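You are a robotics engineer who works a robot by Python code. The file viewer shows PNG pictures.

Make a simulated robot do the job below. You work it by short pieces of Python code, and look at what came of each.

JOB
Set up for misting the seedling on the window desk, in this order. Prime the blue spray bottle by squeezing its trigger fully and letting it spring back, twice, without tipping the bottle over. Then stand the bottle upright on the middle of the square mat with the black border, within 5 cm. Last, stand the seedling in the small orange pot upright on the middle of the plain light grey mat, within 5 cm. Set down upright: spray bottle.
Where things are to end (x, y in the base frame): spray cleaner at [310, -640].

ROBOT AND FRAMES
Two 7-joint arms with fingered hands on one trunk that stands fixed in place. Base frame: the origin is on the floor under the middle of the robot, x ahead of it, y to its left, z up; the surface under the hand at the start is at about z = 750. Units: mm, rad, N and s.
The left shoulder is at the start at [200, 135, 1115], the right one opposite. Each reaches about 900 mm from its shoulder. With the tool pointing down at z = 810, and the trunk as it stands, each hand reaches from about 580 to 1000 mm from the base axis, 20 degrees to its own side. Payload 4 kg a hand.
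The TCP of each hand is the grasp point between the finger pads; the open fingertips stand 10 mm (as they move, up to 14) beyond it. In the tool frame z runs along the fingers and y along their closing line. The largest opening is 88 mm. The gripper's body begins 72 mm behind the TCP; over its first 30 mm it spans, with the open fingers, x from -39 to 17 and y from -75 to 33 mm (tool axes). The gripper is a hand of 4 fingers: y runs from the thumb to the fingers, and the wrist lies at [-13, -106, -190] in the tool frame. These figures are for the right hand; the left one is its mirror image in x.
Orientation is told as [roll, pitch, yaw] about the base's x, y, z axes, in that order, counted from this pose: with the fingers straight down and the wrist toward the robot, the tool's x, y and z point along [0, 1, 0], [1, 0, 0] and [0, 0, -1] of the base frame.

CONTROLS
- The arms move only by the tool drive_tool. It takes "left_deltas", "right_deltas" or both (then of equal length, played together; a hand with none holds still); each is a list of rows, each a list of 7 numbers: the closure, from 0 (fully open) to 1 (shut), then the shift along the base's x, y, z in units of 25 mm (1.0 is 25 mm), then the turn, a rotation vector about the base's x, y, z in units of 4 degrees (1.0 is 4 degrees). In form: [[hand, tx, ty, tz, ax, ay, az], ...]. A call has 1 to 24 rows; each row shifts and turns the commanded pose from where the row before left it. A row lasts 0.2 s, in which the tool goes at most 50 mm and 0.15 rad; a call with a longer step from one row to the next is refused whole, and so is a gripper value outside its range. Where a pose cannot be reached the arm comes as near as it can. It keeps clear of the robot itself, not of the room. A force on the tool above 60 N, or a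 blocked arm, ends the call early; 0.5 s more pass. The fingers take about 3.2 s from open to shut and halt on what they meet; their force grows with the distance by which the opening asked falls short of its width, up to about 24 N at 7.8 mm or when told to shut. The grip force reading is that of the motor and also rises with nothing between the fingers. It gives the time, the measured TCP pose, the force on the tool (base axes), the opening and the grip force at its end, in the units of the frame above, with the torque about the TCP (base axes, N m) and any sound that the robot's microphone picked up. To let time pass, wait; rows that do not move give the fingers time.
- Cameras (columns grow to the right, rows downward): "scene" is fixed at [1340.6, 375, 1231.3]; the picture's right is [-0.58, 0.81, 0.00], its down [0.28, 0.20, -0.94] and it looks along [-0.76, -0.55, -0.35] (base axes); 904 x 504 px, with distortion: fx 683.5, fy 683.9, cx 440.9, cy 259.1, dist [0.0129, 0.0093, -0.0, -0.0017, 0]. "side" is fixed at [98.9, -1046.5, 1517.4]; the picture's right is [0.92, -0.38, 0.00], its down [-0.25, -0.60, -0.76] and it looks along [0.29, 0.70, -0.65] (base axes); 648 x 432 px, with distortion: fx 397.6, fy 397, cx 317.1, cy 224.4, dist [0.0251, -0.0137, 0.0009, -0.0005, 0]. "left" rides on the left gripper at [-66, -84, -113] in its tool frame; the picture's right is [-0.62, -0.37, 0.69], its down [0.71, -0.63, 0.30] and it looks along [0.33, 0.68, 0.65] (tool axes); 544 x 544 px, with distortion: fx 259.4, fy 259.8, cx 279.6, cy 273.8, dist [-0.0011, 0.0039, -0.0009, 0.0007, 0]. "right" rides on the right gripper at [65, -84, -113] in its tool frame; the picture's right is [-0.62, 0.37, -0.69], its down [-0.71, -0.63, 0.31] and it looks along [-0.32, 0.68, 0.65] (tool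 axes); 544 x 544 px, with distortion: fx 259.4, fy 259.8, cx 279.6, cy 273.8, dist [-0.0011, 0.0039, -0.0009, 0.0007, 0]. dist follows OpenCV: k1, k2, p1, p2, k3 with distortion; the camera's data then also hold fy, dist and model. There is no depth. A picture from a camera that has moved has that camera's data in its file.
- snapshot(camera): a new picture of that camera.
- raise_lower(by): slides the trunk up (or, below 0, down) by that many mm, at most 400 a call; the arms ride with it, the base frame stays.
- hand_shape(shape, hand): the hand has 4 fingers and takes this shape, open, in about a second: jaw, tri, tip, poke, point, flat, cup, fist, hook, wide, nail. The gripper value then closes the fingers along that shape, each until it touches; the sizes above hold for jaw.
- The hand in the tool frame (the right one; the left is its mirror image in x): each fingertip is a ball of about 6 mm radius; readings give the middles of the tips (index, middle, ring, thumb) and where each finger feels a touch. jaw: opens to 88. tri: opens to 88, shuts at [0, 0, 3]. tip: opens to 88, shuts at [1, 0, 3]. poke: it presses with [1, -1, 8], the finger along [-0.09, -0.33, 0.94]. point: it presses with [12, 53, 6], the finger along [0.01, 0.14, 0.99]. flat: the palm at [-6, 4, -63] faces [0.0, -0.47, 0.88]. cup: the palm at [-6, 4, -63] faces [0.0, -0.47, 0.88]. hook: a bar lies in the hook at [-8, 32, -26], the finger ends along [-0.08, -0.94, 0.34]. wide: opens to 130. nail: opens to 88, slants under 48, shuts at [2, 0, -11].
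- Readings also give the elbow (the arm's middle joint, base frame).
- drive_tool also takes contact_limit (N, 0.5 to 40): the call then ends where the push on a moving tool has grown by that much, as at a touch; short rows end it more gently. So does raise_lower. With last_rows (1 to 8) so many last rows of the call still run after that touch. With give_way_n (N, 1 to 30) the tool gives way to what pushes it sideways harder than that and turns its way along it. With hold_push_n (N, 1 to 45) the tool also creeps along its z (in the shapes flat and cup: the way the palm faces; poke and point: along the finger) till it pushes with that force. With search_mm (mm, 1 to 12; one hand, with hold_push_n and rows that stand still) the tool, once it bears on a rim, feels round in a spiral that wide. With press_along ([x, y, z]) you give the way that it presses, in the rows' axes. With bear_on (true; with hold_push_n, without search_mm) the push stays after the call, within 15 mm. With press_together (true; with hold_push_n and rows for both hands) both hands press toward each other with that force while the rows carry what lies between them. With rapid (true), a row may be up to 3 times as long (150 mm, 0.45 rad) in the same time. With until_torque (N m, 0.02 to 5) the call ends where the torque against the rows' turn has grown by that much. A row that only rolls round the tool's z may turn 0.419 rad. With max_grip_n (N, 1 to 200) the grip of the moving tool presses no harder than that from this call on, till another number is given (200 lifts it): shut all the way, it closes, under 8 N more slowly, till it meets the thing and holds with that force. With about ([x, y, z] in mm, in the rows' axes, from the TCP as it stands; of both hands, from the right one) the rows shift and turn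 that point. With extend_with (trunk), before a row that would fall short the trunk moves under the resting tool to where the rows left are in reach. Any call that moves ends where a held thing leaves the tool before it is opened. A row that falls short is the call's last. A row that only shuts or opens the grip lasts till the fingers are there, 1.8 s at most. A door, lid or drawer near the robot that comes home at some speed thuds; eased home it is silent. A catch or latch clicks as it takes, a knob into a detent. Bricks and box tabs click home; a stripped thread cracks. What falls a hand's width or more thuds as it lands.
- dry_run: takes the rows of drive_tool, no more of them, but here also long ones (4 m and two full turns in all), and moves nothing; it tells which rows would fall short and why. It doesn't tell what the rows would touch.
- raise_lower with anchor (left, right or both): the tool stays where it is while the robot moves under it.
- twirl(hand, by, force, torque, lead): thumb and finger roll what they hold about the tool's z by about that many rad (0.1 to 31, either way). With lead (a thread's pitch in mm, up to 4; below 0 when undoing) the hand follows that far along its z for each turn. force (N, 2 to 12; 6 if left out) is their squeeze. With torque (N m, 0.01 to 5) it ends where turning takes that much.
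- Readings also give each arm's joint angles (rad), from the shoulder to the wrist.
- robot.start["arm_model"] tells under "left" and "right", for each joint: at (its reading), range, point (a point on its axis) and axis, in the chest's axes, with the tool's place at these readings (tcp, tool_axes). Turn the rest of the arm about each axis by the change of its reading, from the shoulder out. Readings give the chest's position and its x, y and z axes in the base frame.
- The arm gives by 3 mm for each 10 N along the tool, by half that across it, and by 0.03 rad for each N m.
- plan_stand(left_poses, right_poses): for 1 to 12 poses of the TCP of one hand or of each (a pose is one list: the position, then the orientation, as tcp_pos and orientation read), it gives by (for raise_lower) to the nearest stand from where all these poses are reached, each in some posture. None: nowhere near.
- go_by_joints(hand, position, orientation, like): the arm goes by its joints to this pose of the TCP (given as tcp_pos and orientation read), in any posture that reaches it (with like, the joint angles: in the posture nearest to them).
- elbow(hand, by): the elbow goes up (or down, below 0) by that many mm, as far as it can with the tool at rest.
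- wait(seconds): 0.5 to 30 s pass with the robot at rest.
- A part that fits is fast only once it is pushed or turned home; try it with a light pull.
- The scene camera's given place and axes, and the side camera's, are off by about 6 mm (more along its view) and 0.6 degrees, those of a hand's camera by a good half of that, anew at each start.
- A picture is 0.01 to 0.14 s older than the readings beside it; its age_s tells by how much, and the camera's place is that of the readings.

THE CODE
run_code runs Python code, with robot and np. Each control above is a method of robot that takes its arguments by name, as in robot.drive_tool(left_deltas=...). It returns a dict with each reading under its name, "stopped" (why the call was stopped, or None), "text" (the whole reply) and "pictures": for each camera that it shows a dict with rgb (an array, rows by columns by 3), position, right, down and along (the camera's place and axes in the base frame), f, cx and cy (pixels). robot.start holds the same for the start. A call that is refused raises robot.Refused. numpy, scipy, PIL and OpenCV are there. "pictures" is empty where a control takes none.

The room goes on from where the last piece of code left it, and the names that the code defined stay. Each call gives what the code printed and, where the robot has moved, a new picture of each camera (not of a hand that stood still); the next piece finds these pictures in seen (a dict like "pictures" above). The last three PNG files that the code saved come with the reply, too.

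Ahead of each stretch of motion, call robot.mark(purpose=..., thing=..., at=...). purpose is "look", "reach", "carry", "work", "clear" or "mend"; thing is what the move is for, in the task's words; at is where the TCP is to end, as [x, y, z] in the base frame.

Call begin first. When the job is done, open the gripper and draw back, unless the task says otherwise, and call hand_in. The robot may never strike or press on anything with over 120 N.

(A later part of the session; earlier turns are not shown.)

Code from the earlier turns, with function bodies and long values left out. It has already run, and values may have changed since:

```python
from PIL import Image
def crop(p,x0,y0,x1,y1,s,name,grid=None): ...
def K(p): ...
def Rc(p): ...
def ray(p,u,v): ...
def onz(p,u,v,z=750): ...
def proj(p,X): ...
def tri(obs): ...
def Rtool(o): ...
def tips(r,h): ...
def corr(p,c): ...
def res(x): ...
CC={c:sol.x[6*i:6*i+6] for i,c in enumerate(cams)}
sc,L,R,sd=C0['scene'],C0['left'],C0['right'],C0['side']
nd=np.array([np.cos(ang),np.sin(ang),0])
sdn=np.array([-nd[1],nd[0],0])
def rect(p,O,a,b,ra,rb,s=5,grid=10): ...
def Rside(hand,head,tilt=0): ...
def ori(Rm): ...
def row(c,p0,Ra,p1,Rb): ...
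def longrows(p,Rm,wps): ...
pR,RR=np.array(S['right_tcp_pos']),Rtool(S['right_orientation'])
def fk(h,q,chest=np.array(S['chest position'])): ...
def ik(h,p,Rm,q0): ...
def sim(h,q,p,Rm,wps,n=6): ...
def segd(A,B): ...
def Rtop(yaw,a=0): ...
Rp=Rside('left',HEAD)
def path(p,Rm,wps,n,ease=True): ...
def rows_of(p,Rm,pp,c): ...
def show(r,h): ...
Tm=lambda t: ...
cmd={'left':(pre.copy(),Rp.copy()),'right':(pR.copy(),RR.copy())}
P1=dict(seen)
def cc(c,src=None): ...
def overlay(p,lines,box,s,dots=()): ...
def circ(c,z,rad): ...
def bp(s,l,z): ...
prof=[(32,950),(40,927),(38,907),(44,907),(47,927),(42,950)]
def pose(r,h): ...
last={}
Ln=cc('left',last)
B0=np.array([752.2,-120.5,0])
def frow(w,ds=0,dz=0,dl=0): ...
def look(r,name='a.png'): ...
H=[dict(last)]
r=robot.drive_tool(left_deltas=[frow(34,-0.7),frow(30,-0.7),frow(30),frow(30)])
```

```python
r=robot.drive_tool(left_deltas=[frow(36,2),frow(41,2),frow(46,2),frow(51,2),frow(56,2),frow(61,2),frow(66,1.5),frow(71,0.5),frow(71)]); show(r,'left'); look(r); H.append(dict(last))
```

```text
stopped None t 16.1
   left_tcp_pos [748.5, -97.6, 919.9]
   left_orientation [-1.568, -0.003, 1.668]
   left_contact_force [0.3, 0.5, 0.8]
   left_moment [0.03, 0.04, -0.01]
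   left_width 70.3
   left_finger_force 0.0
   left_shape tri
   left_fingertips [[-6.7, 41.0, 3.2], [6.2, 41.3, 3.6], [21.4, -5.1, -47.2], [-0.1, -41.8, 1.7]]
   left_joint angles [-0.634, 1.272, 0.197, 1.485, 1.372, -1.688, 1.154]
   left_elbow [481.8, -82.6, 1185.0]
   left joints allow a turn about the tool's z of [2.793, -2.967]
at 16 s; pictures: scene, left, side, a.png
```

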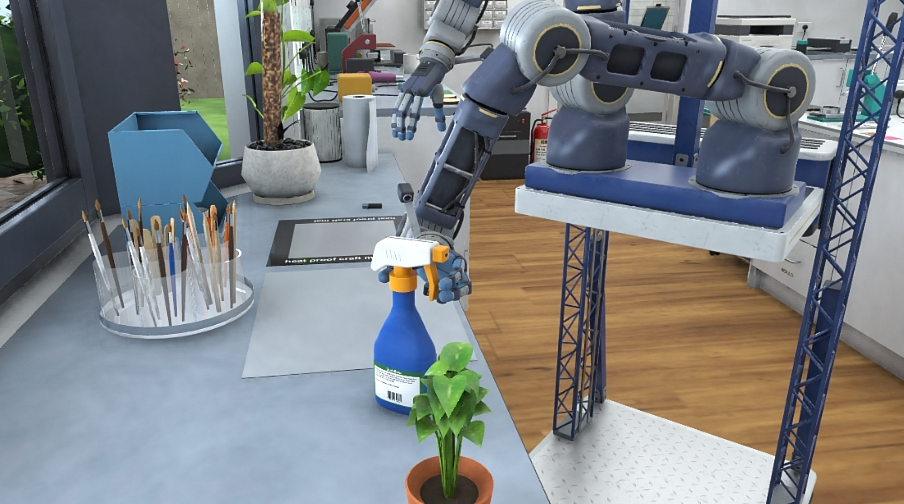

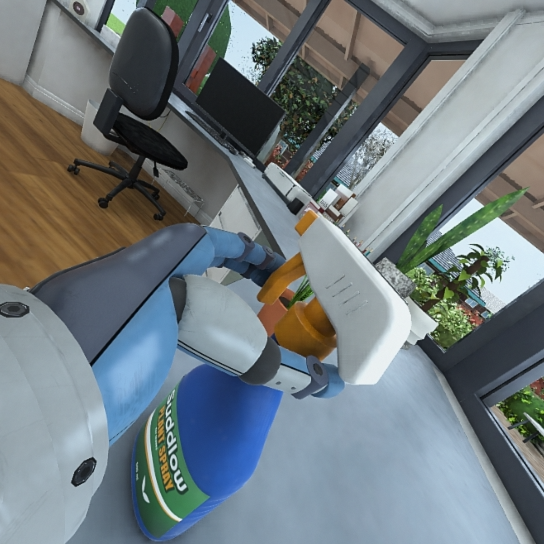

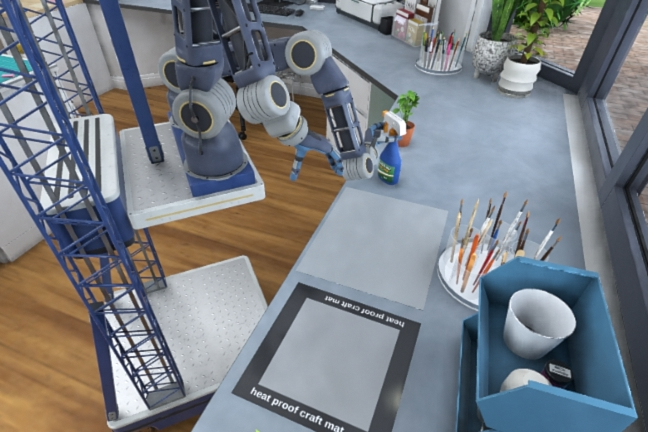

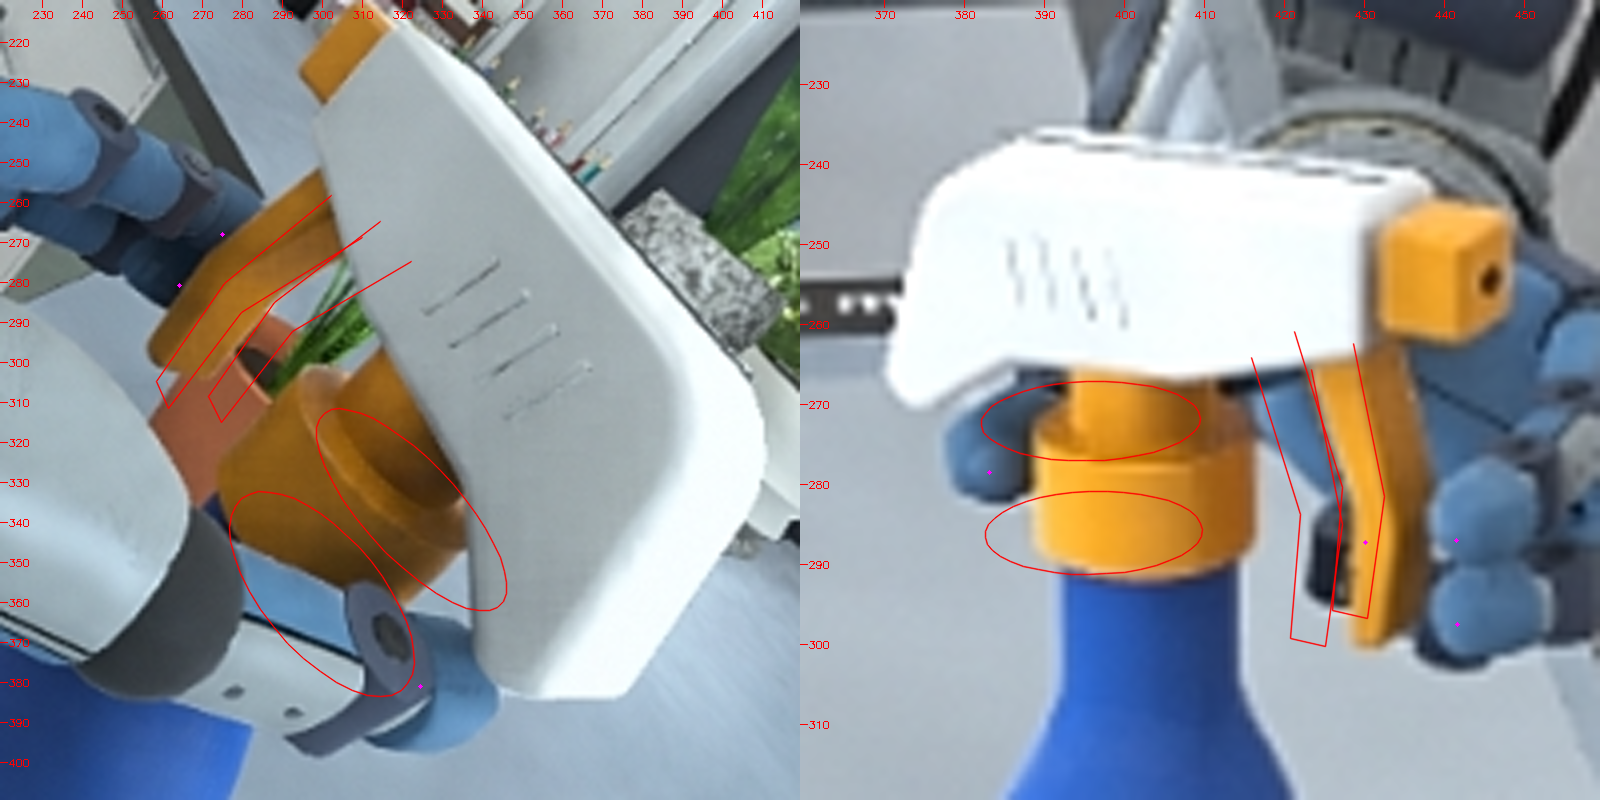

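```python
robot.mark(purpose='work',thing='trigger of the blue spray bottle',at=[749,-104,920])
r=robot.drive_tool(left_deltas=[frow(66,0.5),frow(62),frow(58,-1),frow(54,-1),frow(50,-1),frow(46,-1),frow(42,-1),frow(38,-1),frow(34,-0.5),frow(29,-0.5),frow(29),frow(29)]); show(r,'left'); look(r); H.append(dict(last))
```

```text
stopped None t 19.1
   left_tcp_pos [748.9, -103.7, 920.5]
   left_orientation [-1.568, -0.002, 1.668]
   left_contact_force [-0.2, 1.2, -0.8]
   left_mean force [-0.17, 0.55, 0.24]
   left_moment [-0.03, 0.01, -0.02]
   left_width 40.7
   left_finger_force 23.8
   left_shape tri
   left_fingertips [[-9.0, 31.6, 3.1], [8.1, 25.9, 3.3], [20.9, -4.0, -55.1], [0.2, -28.1, 2.1]]
   left_touch [[-8.2, 28.7, 3.1], [5.9, 23.4, 3.7], None, [-0.9, -24.0, 2.1]]
   left_joint angles [-0.642, 1.281, 0.199, 1.459, 1.377, -1.691, 1.136]
   left_elbow [481.0, -83.5, 1186.7]
   right_mean force [0.27, 0.25, -0.16]
   left joints allow a turn about the tool's z of [2.793, -2.967]
   heard click
at 19 s; pictures: scene, left, side, a.png
```

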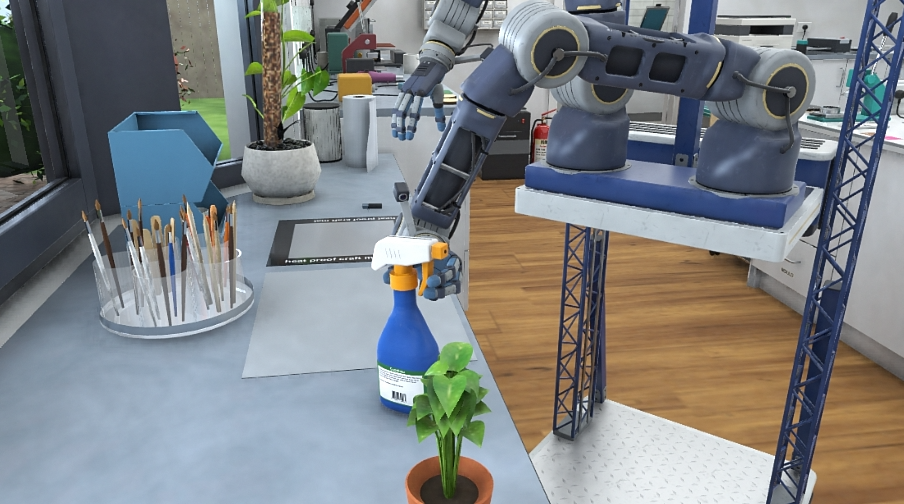

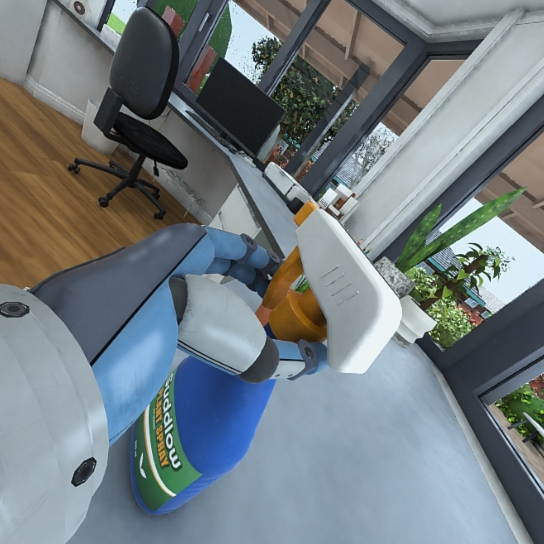

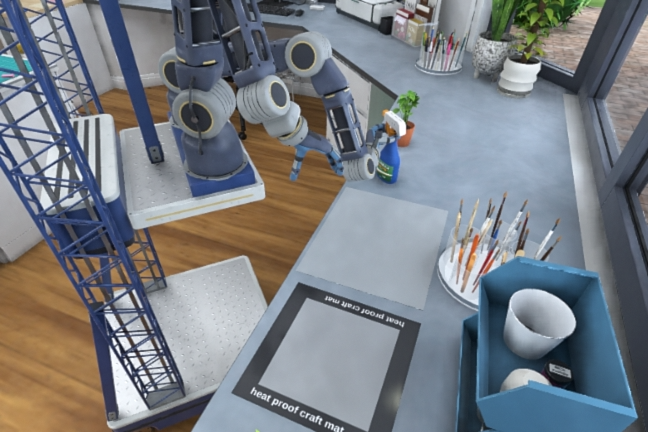

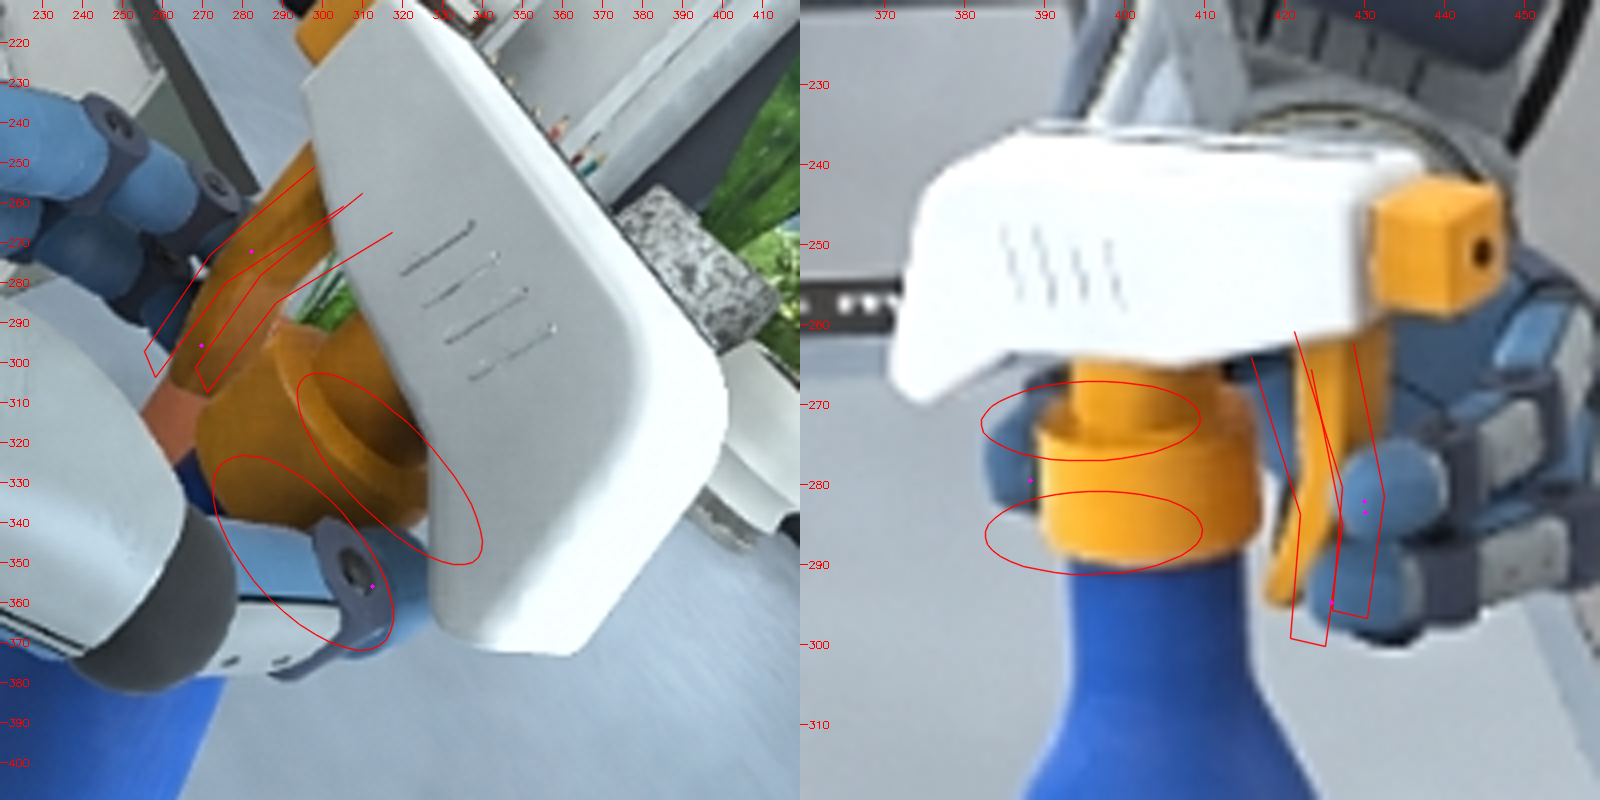

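```python
r=robot.drive_tool(left_deltas=[frow(36,1.5),frow(41,2),frow(46,2),frow(51,2),frow(56,2),frow(61,2),frow(66,1.5),frow(71),frow(76),frow(81),frow(86)]); show(r,'left'); look(r); H.append(dict(last))
```

```text
stopped None t 22.2
   left_tcp_pos [747.5, -90.2, 919.8]
   left_orientation [-1.568, -0.003, 1.668]
   left_contact_force [0.9, 0.6, 0.2]
   left_mean force [-0.11, -0.02, -0.23]
   left_moment [0.0, 0.02, -0.02]
   left_width 84.7
   left_finger_force 0.1
   left_shape tri
   left_fingertips [[-7.7, 47.6, 2.9], [7.5, 48.2, 4.3], [20.6, -6.4, -46.0], [0.5, -48.7, 2.7]]
   left_joint angles [-0.625, 1.265, 0.192, 1.506, 1.368, -1.684, 1.168]
   left_elbow [485.5, -78.9, 1186.6]
   right_mean force [0.06, 0.14, 0.12]
   left joints allow a turn about the tool's z of [2.793, -2.967]
at 22 s; pictures: scene, left, side, a.png
```

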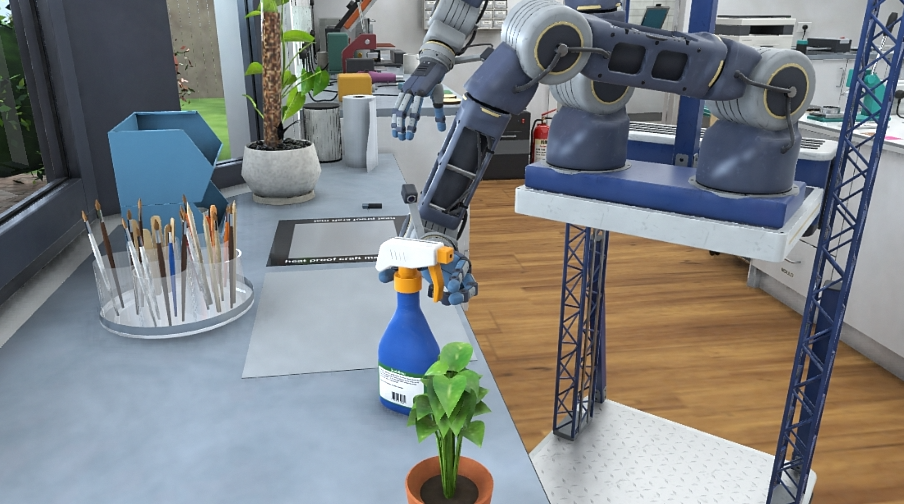

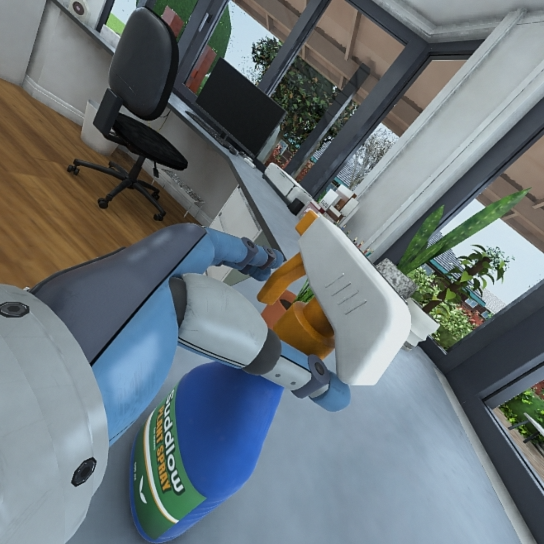

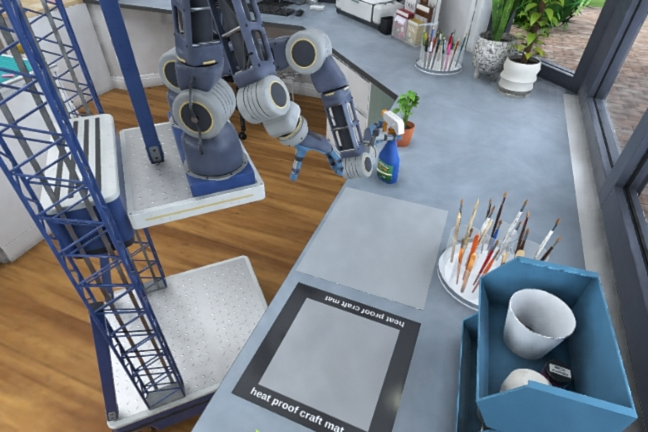

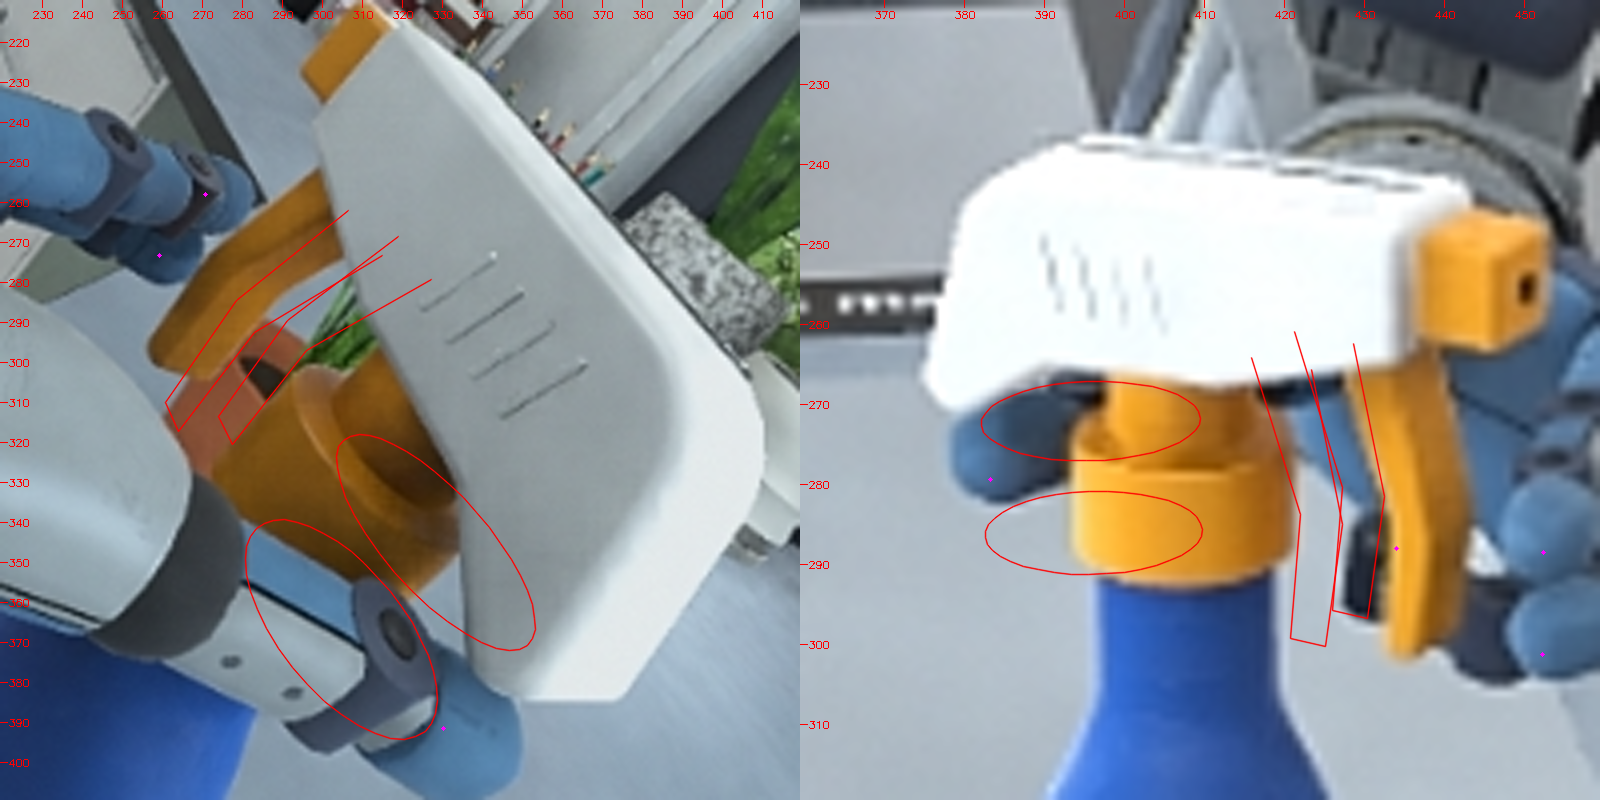

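```python
Ln2=cc('left',last)
print('collar top',tri([(sc,407.3,274),(Ln2,314.5,322.5)]),onz(sc,407.3,274,931.4))
print('nozzle',onz(sc,450.3,255.3,966.4),'was',onz(sc,438.7,253.3,966.4))
print('vents',tri([(cc('left',P1),409,324),(Ln,369.5,294.5),(L,453.3,114.5)]),tri([(cc('left',P1),388,301),(Ln,347.7,268.7)]))
for X in (tri([(cc('left',P1),409,324),(Ln,369.5,294.5),(L,453.3,114.5)])[0],tri([(cc('left',P1),388,301),(Ln,347.7,268.7)])[0]): print((X-B0)@nd,(X-B0)@sdn,X[2])
B1=B0+15.6*nd
POT=np.array([922.5,77,0])
cL=np.array([747.8,-90.3,919.7])
Rs=Rside('left',-35,15); GS=POT+[0,0,812]+2*Rside('left',-35)[:,2]; preS=GS-100*Rs[:,2]
ppL=path(cL,Rp,[(cL-55*Rp[:,2],Rp),([695,-15,912],Rside('left',-10,5)),([760,95,875],Rside('left',-27,12)),(preS,Rs)],16)
Rg=Rtop(6); GB=B1+3*nd+[0,0,960]; preB=GB+[0,0,50]
ppR=path(pR,RR,[([600,-215,1045],Rtop(3)),(preB+[-25,-15,20],Rtop(5.5)),(preB,Rg)],15)
rl=rows_of(cL,Rp,ppL,0); rr=rows_of(pR,RR,ppR,0)
rl=rl+[[0]*7]*(23-len(rl)); rr=[[0]*7]*(23-len(rr))+rr
print(robot.dry_run(left_deltas=rl,right_deltas=rr)['text'])
print([ (a+b@np.array([0,-50,9])).round().tolist() for a,b in ppL])
sim('left',r['left_joint angles'],cL,Rp,[(a.round(),b) for a,b in ppL[3::3]])
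potl=[circ(POT,830,39),circ(POT,752,29)]
Image.fromarray(np.hstack([overlay(cc('left',P1),potl,(250,260,350,360),6),overlay(L,potl,(260,190,360,290),6),overlay(cc('side'),potl,(380,100,430,150),12)])).save('a.png')
```

```text
collar top (array([ 749.3, -106.4,  931.8]), [[-0.8, -0.0], [-1.2, -1.2]]) [ 748.102 -106.296  931.4  ]
nozzle [743.95  -47.001 966.4  ] was [746.25  -61.488 966.4  ]
vents (array([ 745.3, -137.5,  962.5]), [[0.5, -0.1], [1.2, 0.2], [0.1, 0.9]]) (array([ 744.7, -118.3,  962.3]), [[0.1, -0.1], [-0.1, 0.1]])
-16.10961937150342 8.780100438222957 962.5
3.0348821857477954 7.2027418472850115 962.3
rows 16 max step 29.693535348296113 0.09830514638906696
rows 15 max step 35.46268806423301 0.00970844965461106
every row is in reach
left fingertips at the last pose, as now bent (base frame): [[876.0, 166.0, 845.0], [875.0, 169.0, 831.0], [801.0, 154.0, 830.0], [818.0, 89.0, 838.0]]
right fingertips at the last pose, as now bent (base frame): [[798.0, -92.0, 1009.0], [800.0, -106.0, 1008.0], [802.0, -120.0, 1011.0], [700.0, -107.0, 1009.0]]
[[747.0, -142.0, 920.0], [722.0, -144.0, 920.0], [707.0, -144.0, 920.0], [704.0, -132.0, 919.0], [701.0, -106.0, 916.0], [697.0, -77.0, 913.0], [695.0, -53.0, 909.0], [699.0, -28.0, 903.0], [710.0, -3.0, 895.0], [723.0, 21.0, 886.0], [739.0, 40.0, 877.0], [754.0, 54.0, 868.0], [773.0, 67.0, 858.0], [795.0, 77.0, 848.0], [813.0, 83.0, 840.0], [823.0, 85.0, 836.0]]
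[693. -83. 919.] [-0.65  1.21  0.22  1.73  1.38 -1.72  1.32] 0.0 elbow [ 473.  -83. 1209.] w [ 508. -197.  909.]
[697.  -2. 910.] [-0.52  1.12  0.09  2.1   0.99 -1.6   1.54] 0.0 elbow [ 494.  -37. 1238.] w [488. -64. 917.]
[735.  70. 888.] [-0.37  1.15 -0.1   2.15  0.55 -1.51  1.62] 0.0 elbow [ 521.   15. 1230.] w [520.  48. 910.]
[791. 114. 860.] [-0.26  1.22 -0.23  1.97  0.26 -1.37  1.65] 0.0 elbow [ 541.   54. 1205.] w [576. 118. 892.]
[845. 131. 838.] [-0.19  1.3  -0.28  1.75  0.11 -1.22  1.67] 0.0 elbow [ 552.   77. 1178.] w [631. 151. 875.]
at 22 s; pictures: scene, side, a.png
```

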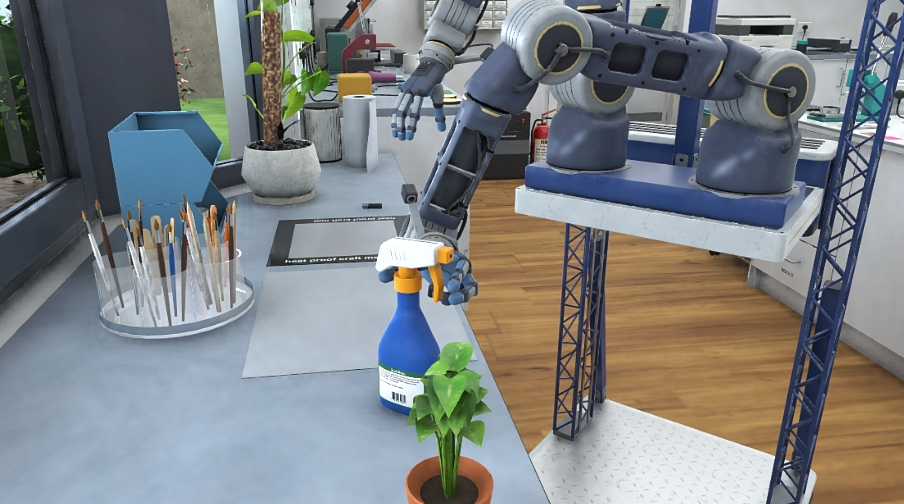

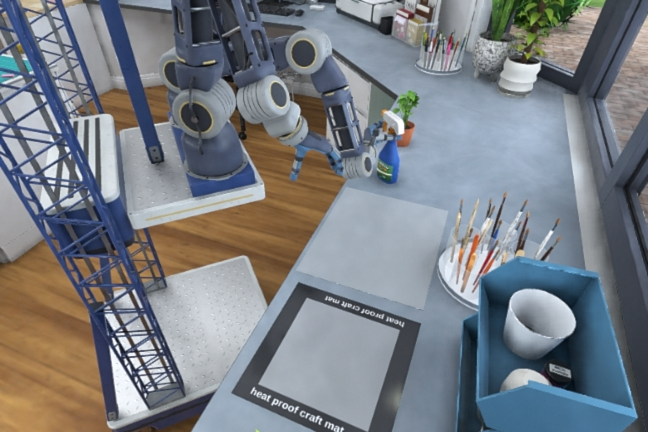

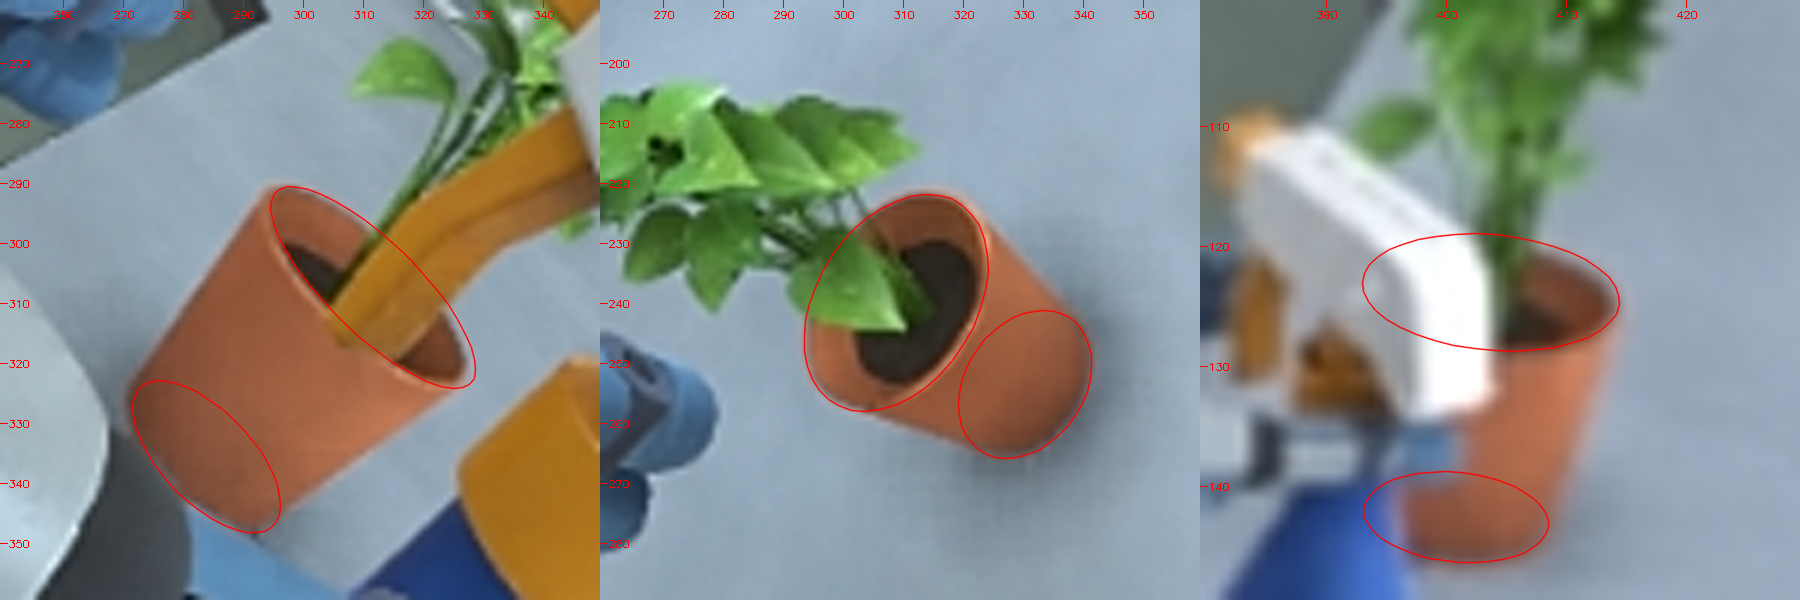

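```python
B1=np.array([750,-105.8,0]); GB=B1+3*nd+[0,0,960]; preB=GB+[0,0,45]
robot.mark(purpose='clear',thing='blue spray bottle',at=preS.round().tolist())
r=robot.drive_tool(left_deltas=rows_of(cL,Rp,ppL,0)); show(r,'left'); cmd['left']=(preS.copy(),Rs.copy())
if r['stopped'] is None:
    ppR=path(pR,RR,[([600,-210,1040],Rtop(3)),(preB+[-25,-15,20],Rtop(5.5)),(preB,Rg)],14)
    robot.mark(purpose='reach',thing='blue spray bottle',at=GB.round().tolist())
    r=robot.drive_tool(right_deltas=rows_of(pR,RR,ppR,0.35)); show(r,'right'); cmd['right']=(preB.copy(),Rg.copy())
print(cmd['left'][0],cmd['right'][0],r['chest position'])
```

```text
rows 16 max step 29.693535348296113 0.09830514638906696
stopped None t 25.9
   left_tcp_pos [846.5, 131.3, 840.1]
   left_orientation [-1.308, -0.002, 0.967]
   left_contact_force [0.1, 0.5, 0.4]
   left_moment [0.06, 0.04, 0.0]
   left_width 84.8
   left_finger_force 0.0
   left_shape tri
   left_fingertips [[-7.7, 49.0, 2.0], [7.3, 50.4, 4.4], [20.6, -6.4, -46.0], [0.1, -50.0, 0.6]]
   left_joint angles [-0.204, 1.292, -0.288, 1.758, 0.12, -1.222, 1.679]
   left_elbow [554.2, 71.0, 1181.3]
   left joints allow a turn about the tool's z of [2.443, -4.189]
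rows 14 max step 38.24734413491377 0.010743529359651144
stopped None t 27.3
   right_tcp_pos [403.7, -348.4, 1028.1]
   right_orientation [0.003, 0.003, 0.009]
   right_contact_force [0.7, -0.3, -0.5]
   right_moment [-0.01, -0.01, -0.01]
   right_width 58.2
   right_finger_force 0.1
   right_shape jaw
   right_fingertips [[5.2, 34.5, 4.2], [-9.0, 34.6, 2.9], [-23.2, 34.4, 0.4], [-0.3, -34.5, 3.7]]
   right_joint angles [0.494, 0.044, -0.686, 2.562, 1.213, 0.667, -2.222]
   right_elbow [227.1, -179.5, 1473.4]
   right hand out of reach, approached as far as the arm can row 2 (row 2: joint 4 at its end (1 is at the shoulder); short by 19.0 mm and 0.0 rad)
   right joints allow a turn about the tool's z of [0.0, -3.665]
[845.014 131.256 837.882] [ 749.66  -102.819 1005.   ] [201.8, 0.3, 1112.7]
at 27 s; pictures: scene, right, left, side
```

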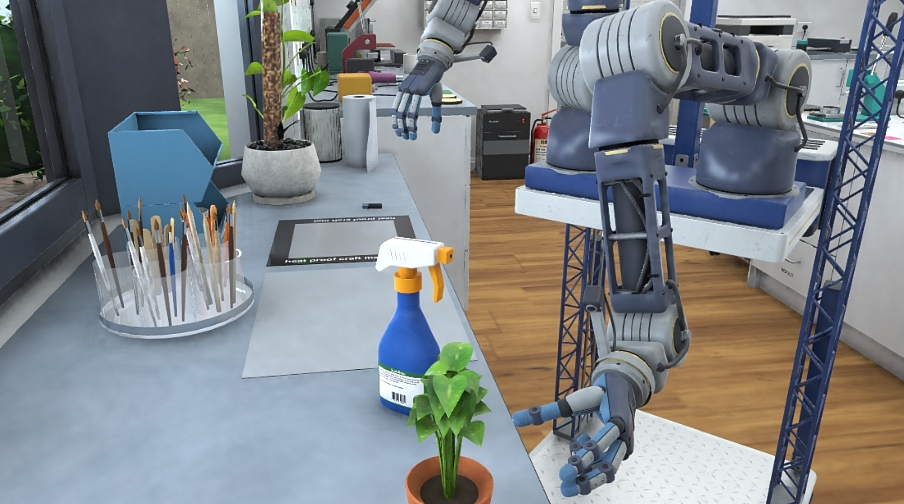

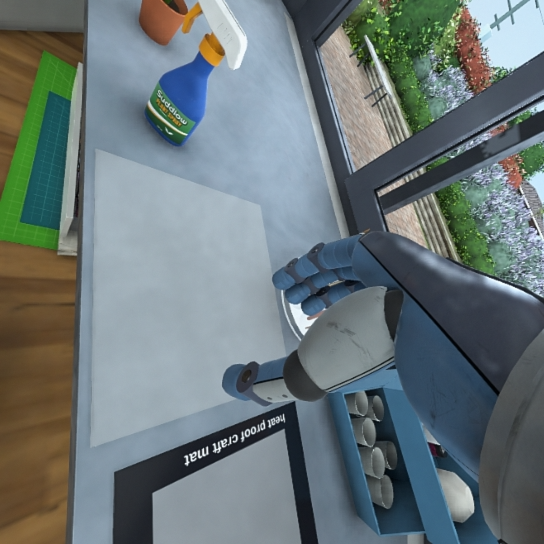

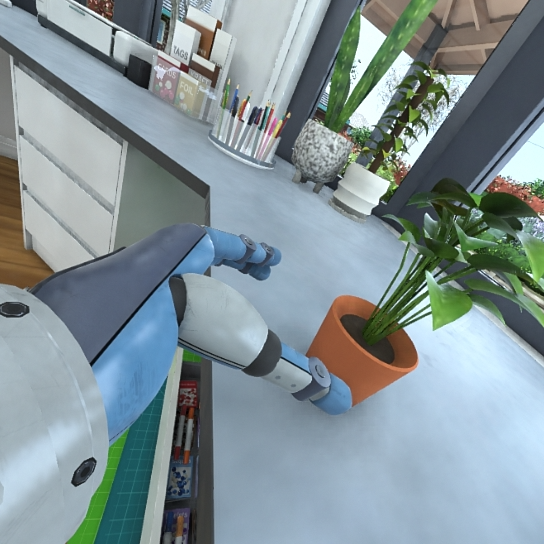

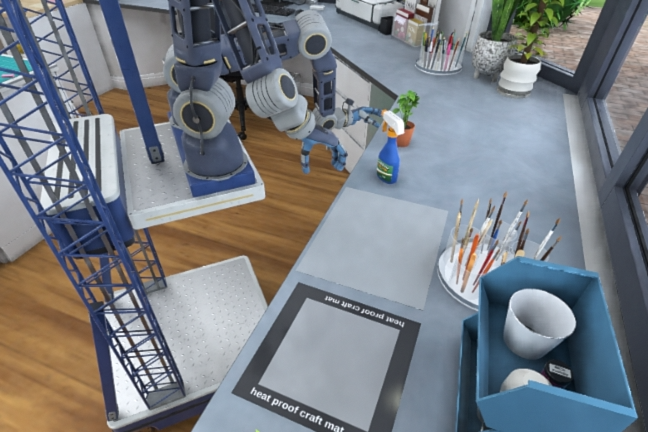

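```python
p,Rm=pose(r,'right')
print(robot.dry_run(right_deltas=[[0.35]+[0]*6])['text'], tips(r,'right'))
ppR=path(p,Rm,[([490,-325,1035],Rtop(1.5)),([620,-220,1038],Rtop(3.5)),(preB+[-25,-20,18],Rtop(5.5)),(preB,Rg)],14)
rr=rows_of(p,Rm,ppR,0.35)
print(robot.dry_run(right_deltas=rr)['text'])
DB=np.array([308.5,-639.5,0])
w=[(preB,Rg),(GB,Rg),(GB+[0,0,50],Rg),([640,-300,1015],Rtop(-8)),([490,-500,1015],Rtop(-22)),(DB+[0,0,1000],Rtop(-35)),(DB+[0,0,960],Rtop(-35))]
print(robot.dry_run(right_deltas=longrows(p,Rm,[([490,-325,1035],Rtop(1.5))]+w))['text'])
sim('right',r['right_joint angles'],p,Rm,[([490,-325,1035],Rtop(1.5))]+w)
```

```text
every row is in reach
right fingertips at the last pose, as now bent (base frame): [[438.0, -344.0, 1025.0], [438.0, -358.0, 1026.0], [439.0, -372.0, 1029.0], [369.0, -350.0, 1026.0]] [[ 438.139 -342.877 1023.812]
 [ 438.371 -357.08  1025.069]
 [ 438.306 -371.288 1027.527]
 [ 369.193 -348.999 1024.503]]
rows 14 max step 36.82386150008343 0.008775098424565343
every row is in reach
right fingertips at the last pose, as now bent (base frame): [[783.0, -95.0, 1002.0], [785.0, -109.0, 1003.0], [787.0, -123.0, 1006.0], [715.0, -107.0, 1003.0]]
every row is in reach
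right fingertips at the last pose, as now bent (base frame): [[340.0, -656.0, 957.0], [332.0, -667.0, 958.0], [324.0, -679.0, 961.0], [280.0, -620.0, 958.0]]
[490, -325, 1035] [ 0.33  0.11 -0.53  2.47  1.36  0.55 -2.07] 0.0 elbow [ 259. -175. 1470.] w [ 384. -340. 1225.]
[ 749.66  -102.819 1005.   ] [-0.31  0.54 -0.37  1.92  1.32  0.23 -1.29] 0.1 elbow [ 408.  -82. 1407.] w [ 646. -126. 1195.]
[ 749.66  -102.819  960.   ] [-0.27  0.63 -0.33  1.94  1.81  0.22 -1.78] 0.0 elbow [ 433.  -81. 1387.] w [ 646. -126. 1150.]
[ 749.66  -102.819 1010.   ] [-0.37  0.54 -0.46  1.91  1.32  0.27 -1.28] 0.0 elbow [ 405.  -71. 1407.] w [ 646. -126. 1200.]
[640, -300, 1015] [-0.03  0.39 -0.58  2.18  1.63  0.39 -1.8 ] 0.0 elbow [ 367. -149. 1436.] w [ 533. -298. 1205.]
[490, -500, 1015] [ 0.42  0.48 -0.78  2.13  1.52  0.71 -1.94] 0.0 elbow [ 363. -236. 1422.] w [ 387. -472. 1205.]
[ 308.5 -639.5 1000. ] [ 0.92  0.71 -0.85  1.88  1.49  1.   -2.  ] 0.0 elbow [ 332. -352. 1373.] w [ 215. -589. 1190.]
[ 308.5 -639.5  960. ] [ 0.95  0.78 -0.8   1.9   1.59  0.98 -2.1 ] 0.0 elbow [ 336. -371. 1353.] w [ 215. -589. 1150.]
at 27 s; pictures: scene, side
```

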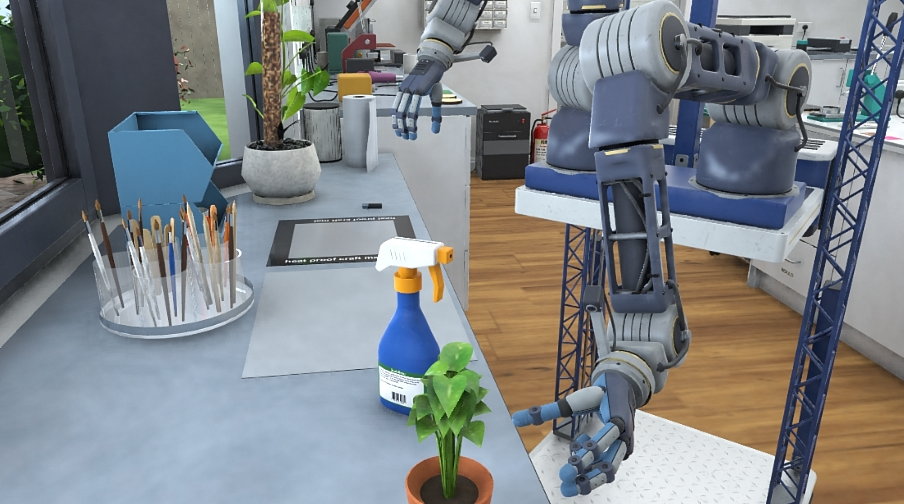

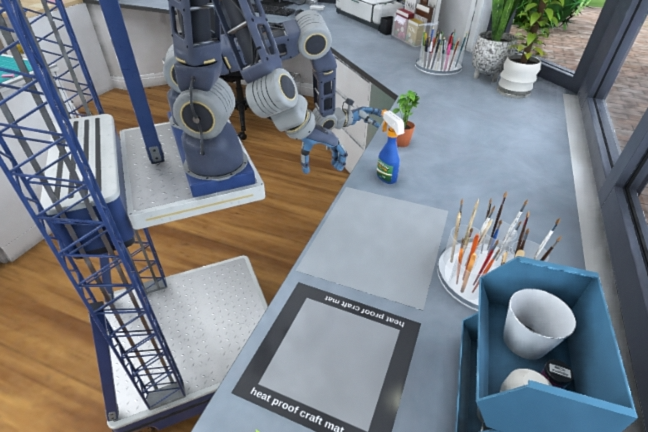

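```python
robot.mark(purpose='reach',thing='blue spray bottle',at=GB.round().tolist())
r=robot.drive_tool(right_deltas=rr); show(r,'right')
B0=B1.copy()
lines=[circ(B0,914,16.3),circ(B0,932,16.3),np.array([bp(-20,0,976.5),bp(42,0,978.4)])]+[np.array([bp(s,l,z) for s,z in prof]) for l in (-6,6)]
def snap(c): 
    last[c]=robot.snapshot(camera=c)['pictures'][c]; return corr(last[c],CC[c])
Image.fromarray(np.hstack([overlay(snap('right'),lines,(120,250,320,450),4,tips(r,'right')),overlay(snap('scene'),lines,(340,160,500,320),5,tips(r,'right'))])).save('a.png')
```

```text
stopped None t 30.7
   right_tcp_pos [750.5, -104.0, 1004.9]
   right_orientation [0.004, 0.005, 0.105]
   right_contact_force [-0.7, 0.3, -0.2]
   right_moment [0.0, -0.05, 0.02]
   right_width 58.2
   right_finger_force 0.0
   right_shape jaw
   right_fingertips [[5.2, 34.5, 4.2], [-9.0, 34.6, 2.9], [-23.2, 34.4, 0.4], [-0.3, -34.5, 3.7]]
   right_joint angles [-0.246, 0.522, -0.295, 1.916, 1.203, 0.201, -1.197]
   right_elbow [406.2, -93.9, 1412.5]
   right joints allow a turn about the tool's z of [0.524, -3.142]
at 31 s; pictures: scene, right, side, a.png
```

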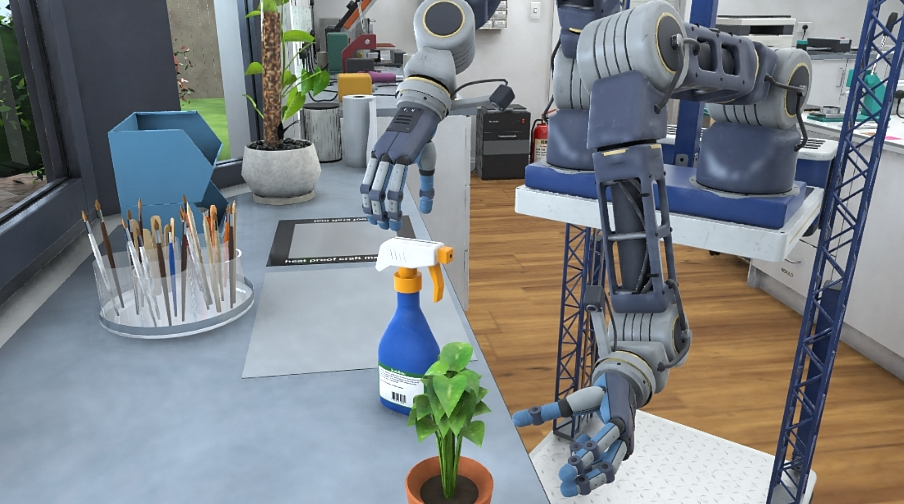

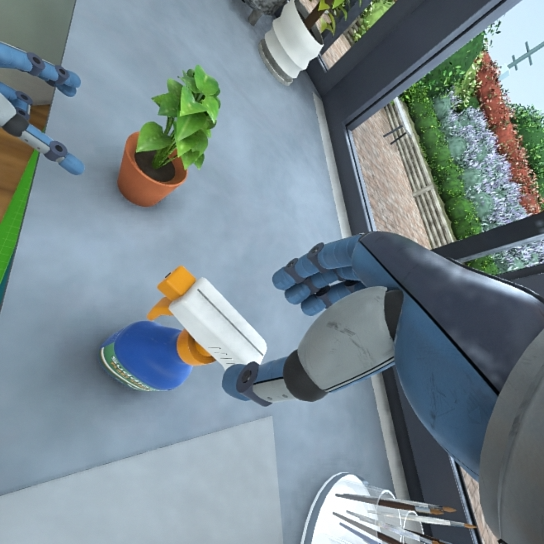

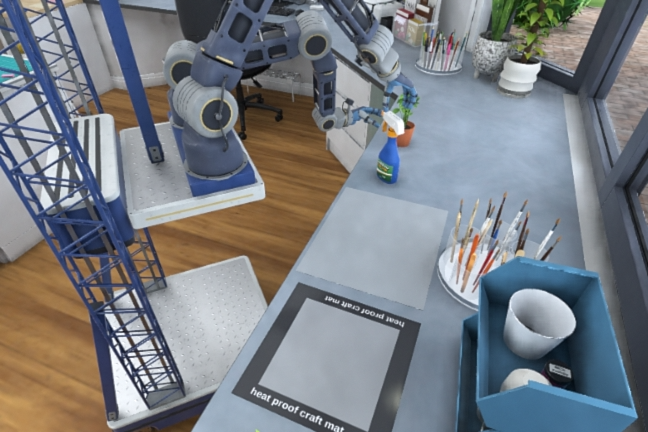

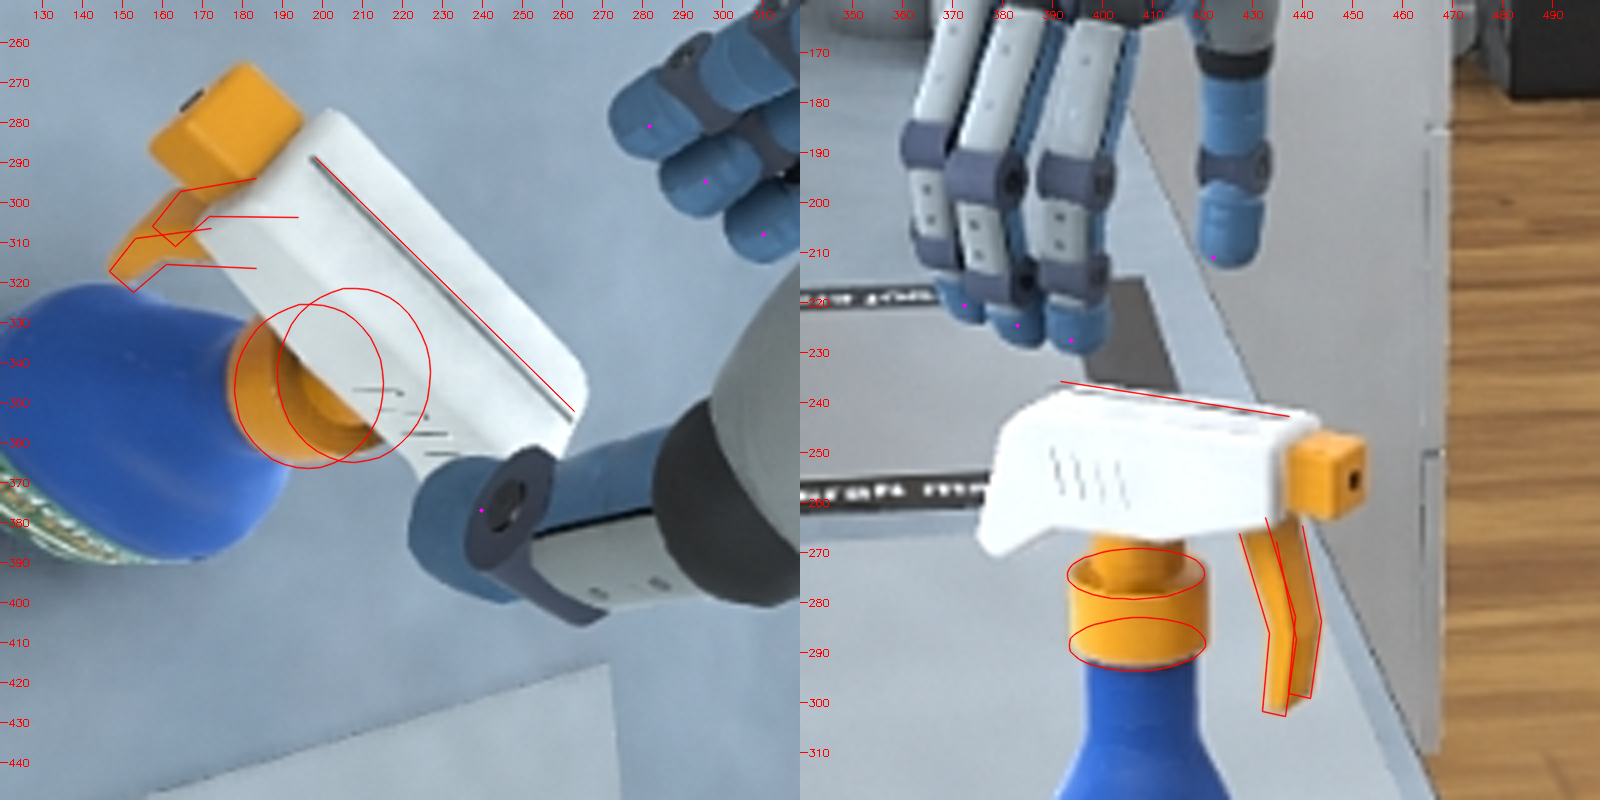

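```python
GB=GB+[-0.8,0,-1.5]
pp=path(preB,Rg,[(GB,Rg)],6)
rr=rows_of(preB,Rg,pp,[0.38,0.42,0.46,0.5,0.54,0.58])+[[c]+[0]*6 for c in (0.64,0.7,0.76,0.85,1,1,1)]
r=robot.drive_tool(right_deltas=rr); show(r,'right')
Image.fromarray(np.hstack([overlay(snap('right'),lines,(150,230,350,430),4,tips(r,'right')),overlay(snap('scene'),lines,(340,180,500,340),5,tips(r,'right'))])).save('a.png')
```

```text
rows 6 max step 10.815553770064886 7.943293276276368e-17
stopped None t 36.1
   left_mean force [-0.09, -0.08, 0.06]
   right_tcp_pos [748.9, -104.4, 960.2]
   right_orientation [0.002, 0.007, 0.105]
   right_contact_force [-0.2, -0.1, 0.4]
   right_mean force [-0.04, -0.04, 0.14]
   right_moment [-0.02, 0.03, 0.04]
   right_width 19.2
   right_finger_force 24.1
   right_shape jaw
   right_fingertips [[5.1, 16.1, 3.3], [-10.1, 15.3, 3.0], [-22.5, 16.1, 0.2], [1.2, -14.5, 1.3]]
   right_touch [[5.2, 13.0, 3.3], [-10.9, 13.1, 3.5], [-23.8, 11.9, 0.6], [1.0, -11.0, 1.2]]
   right_joint angles [-0.157, 0.6, -0.182, 1.943, 1.826, 0.148, -1.843]
   right_elbow [434.4, -104.6, 1395.1]
   right joints allow a turn about the tool's z of [5.934, -3.316]
at 36 s; pictures: scene, right, side, a.png
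```

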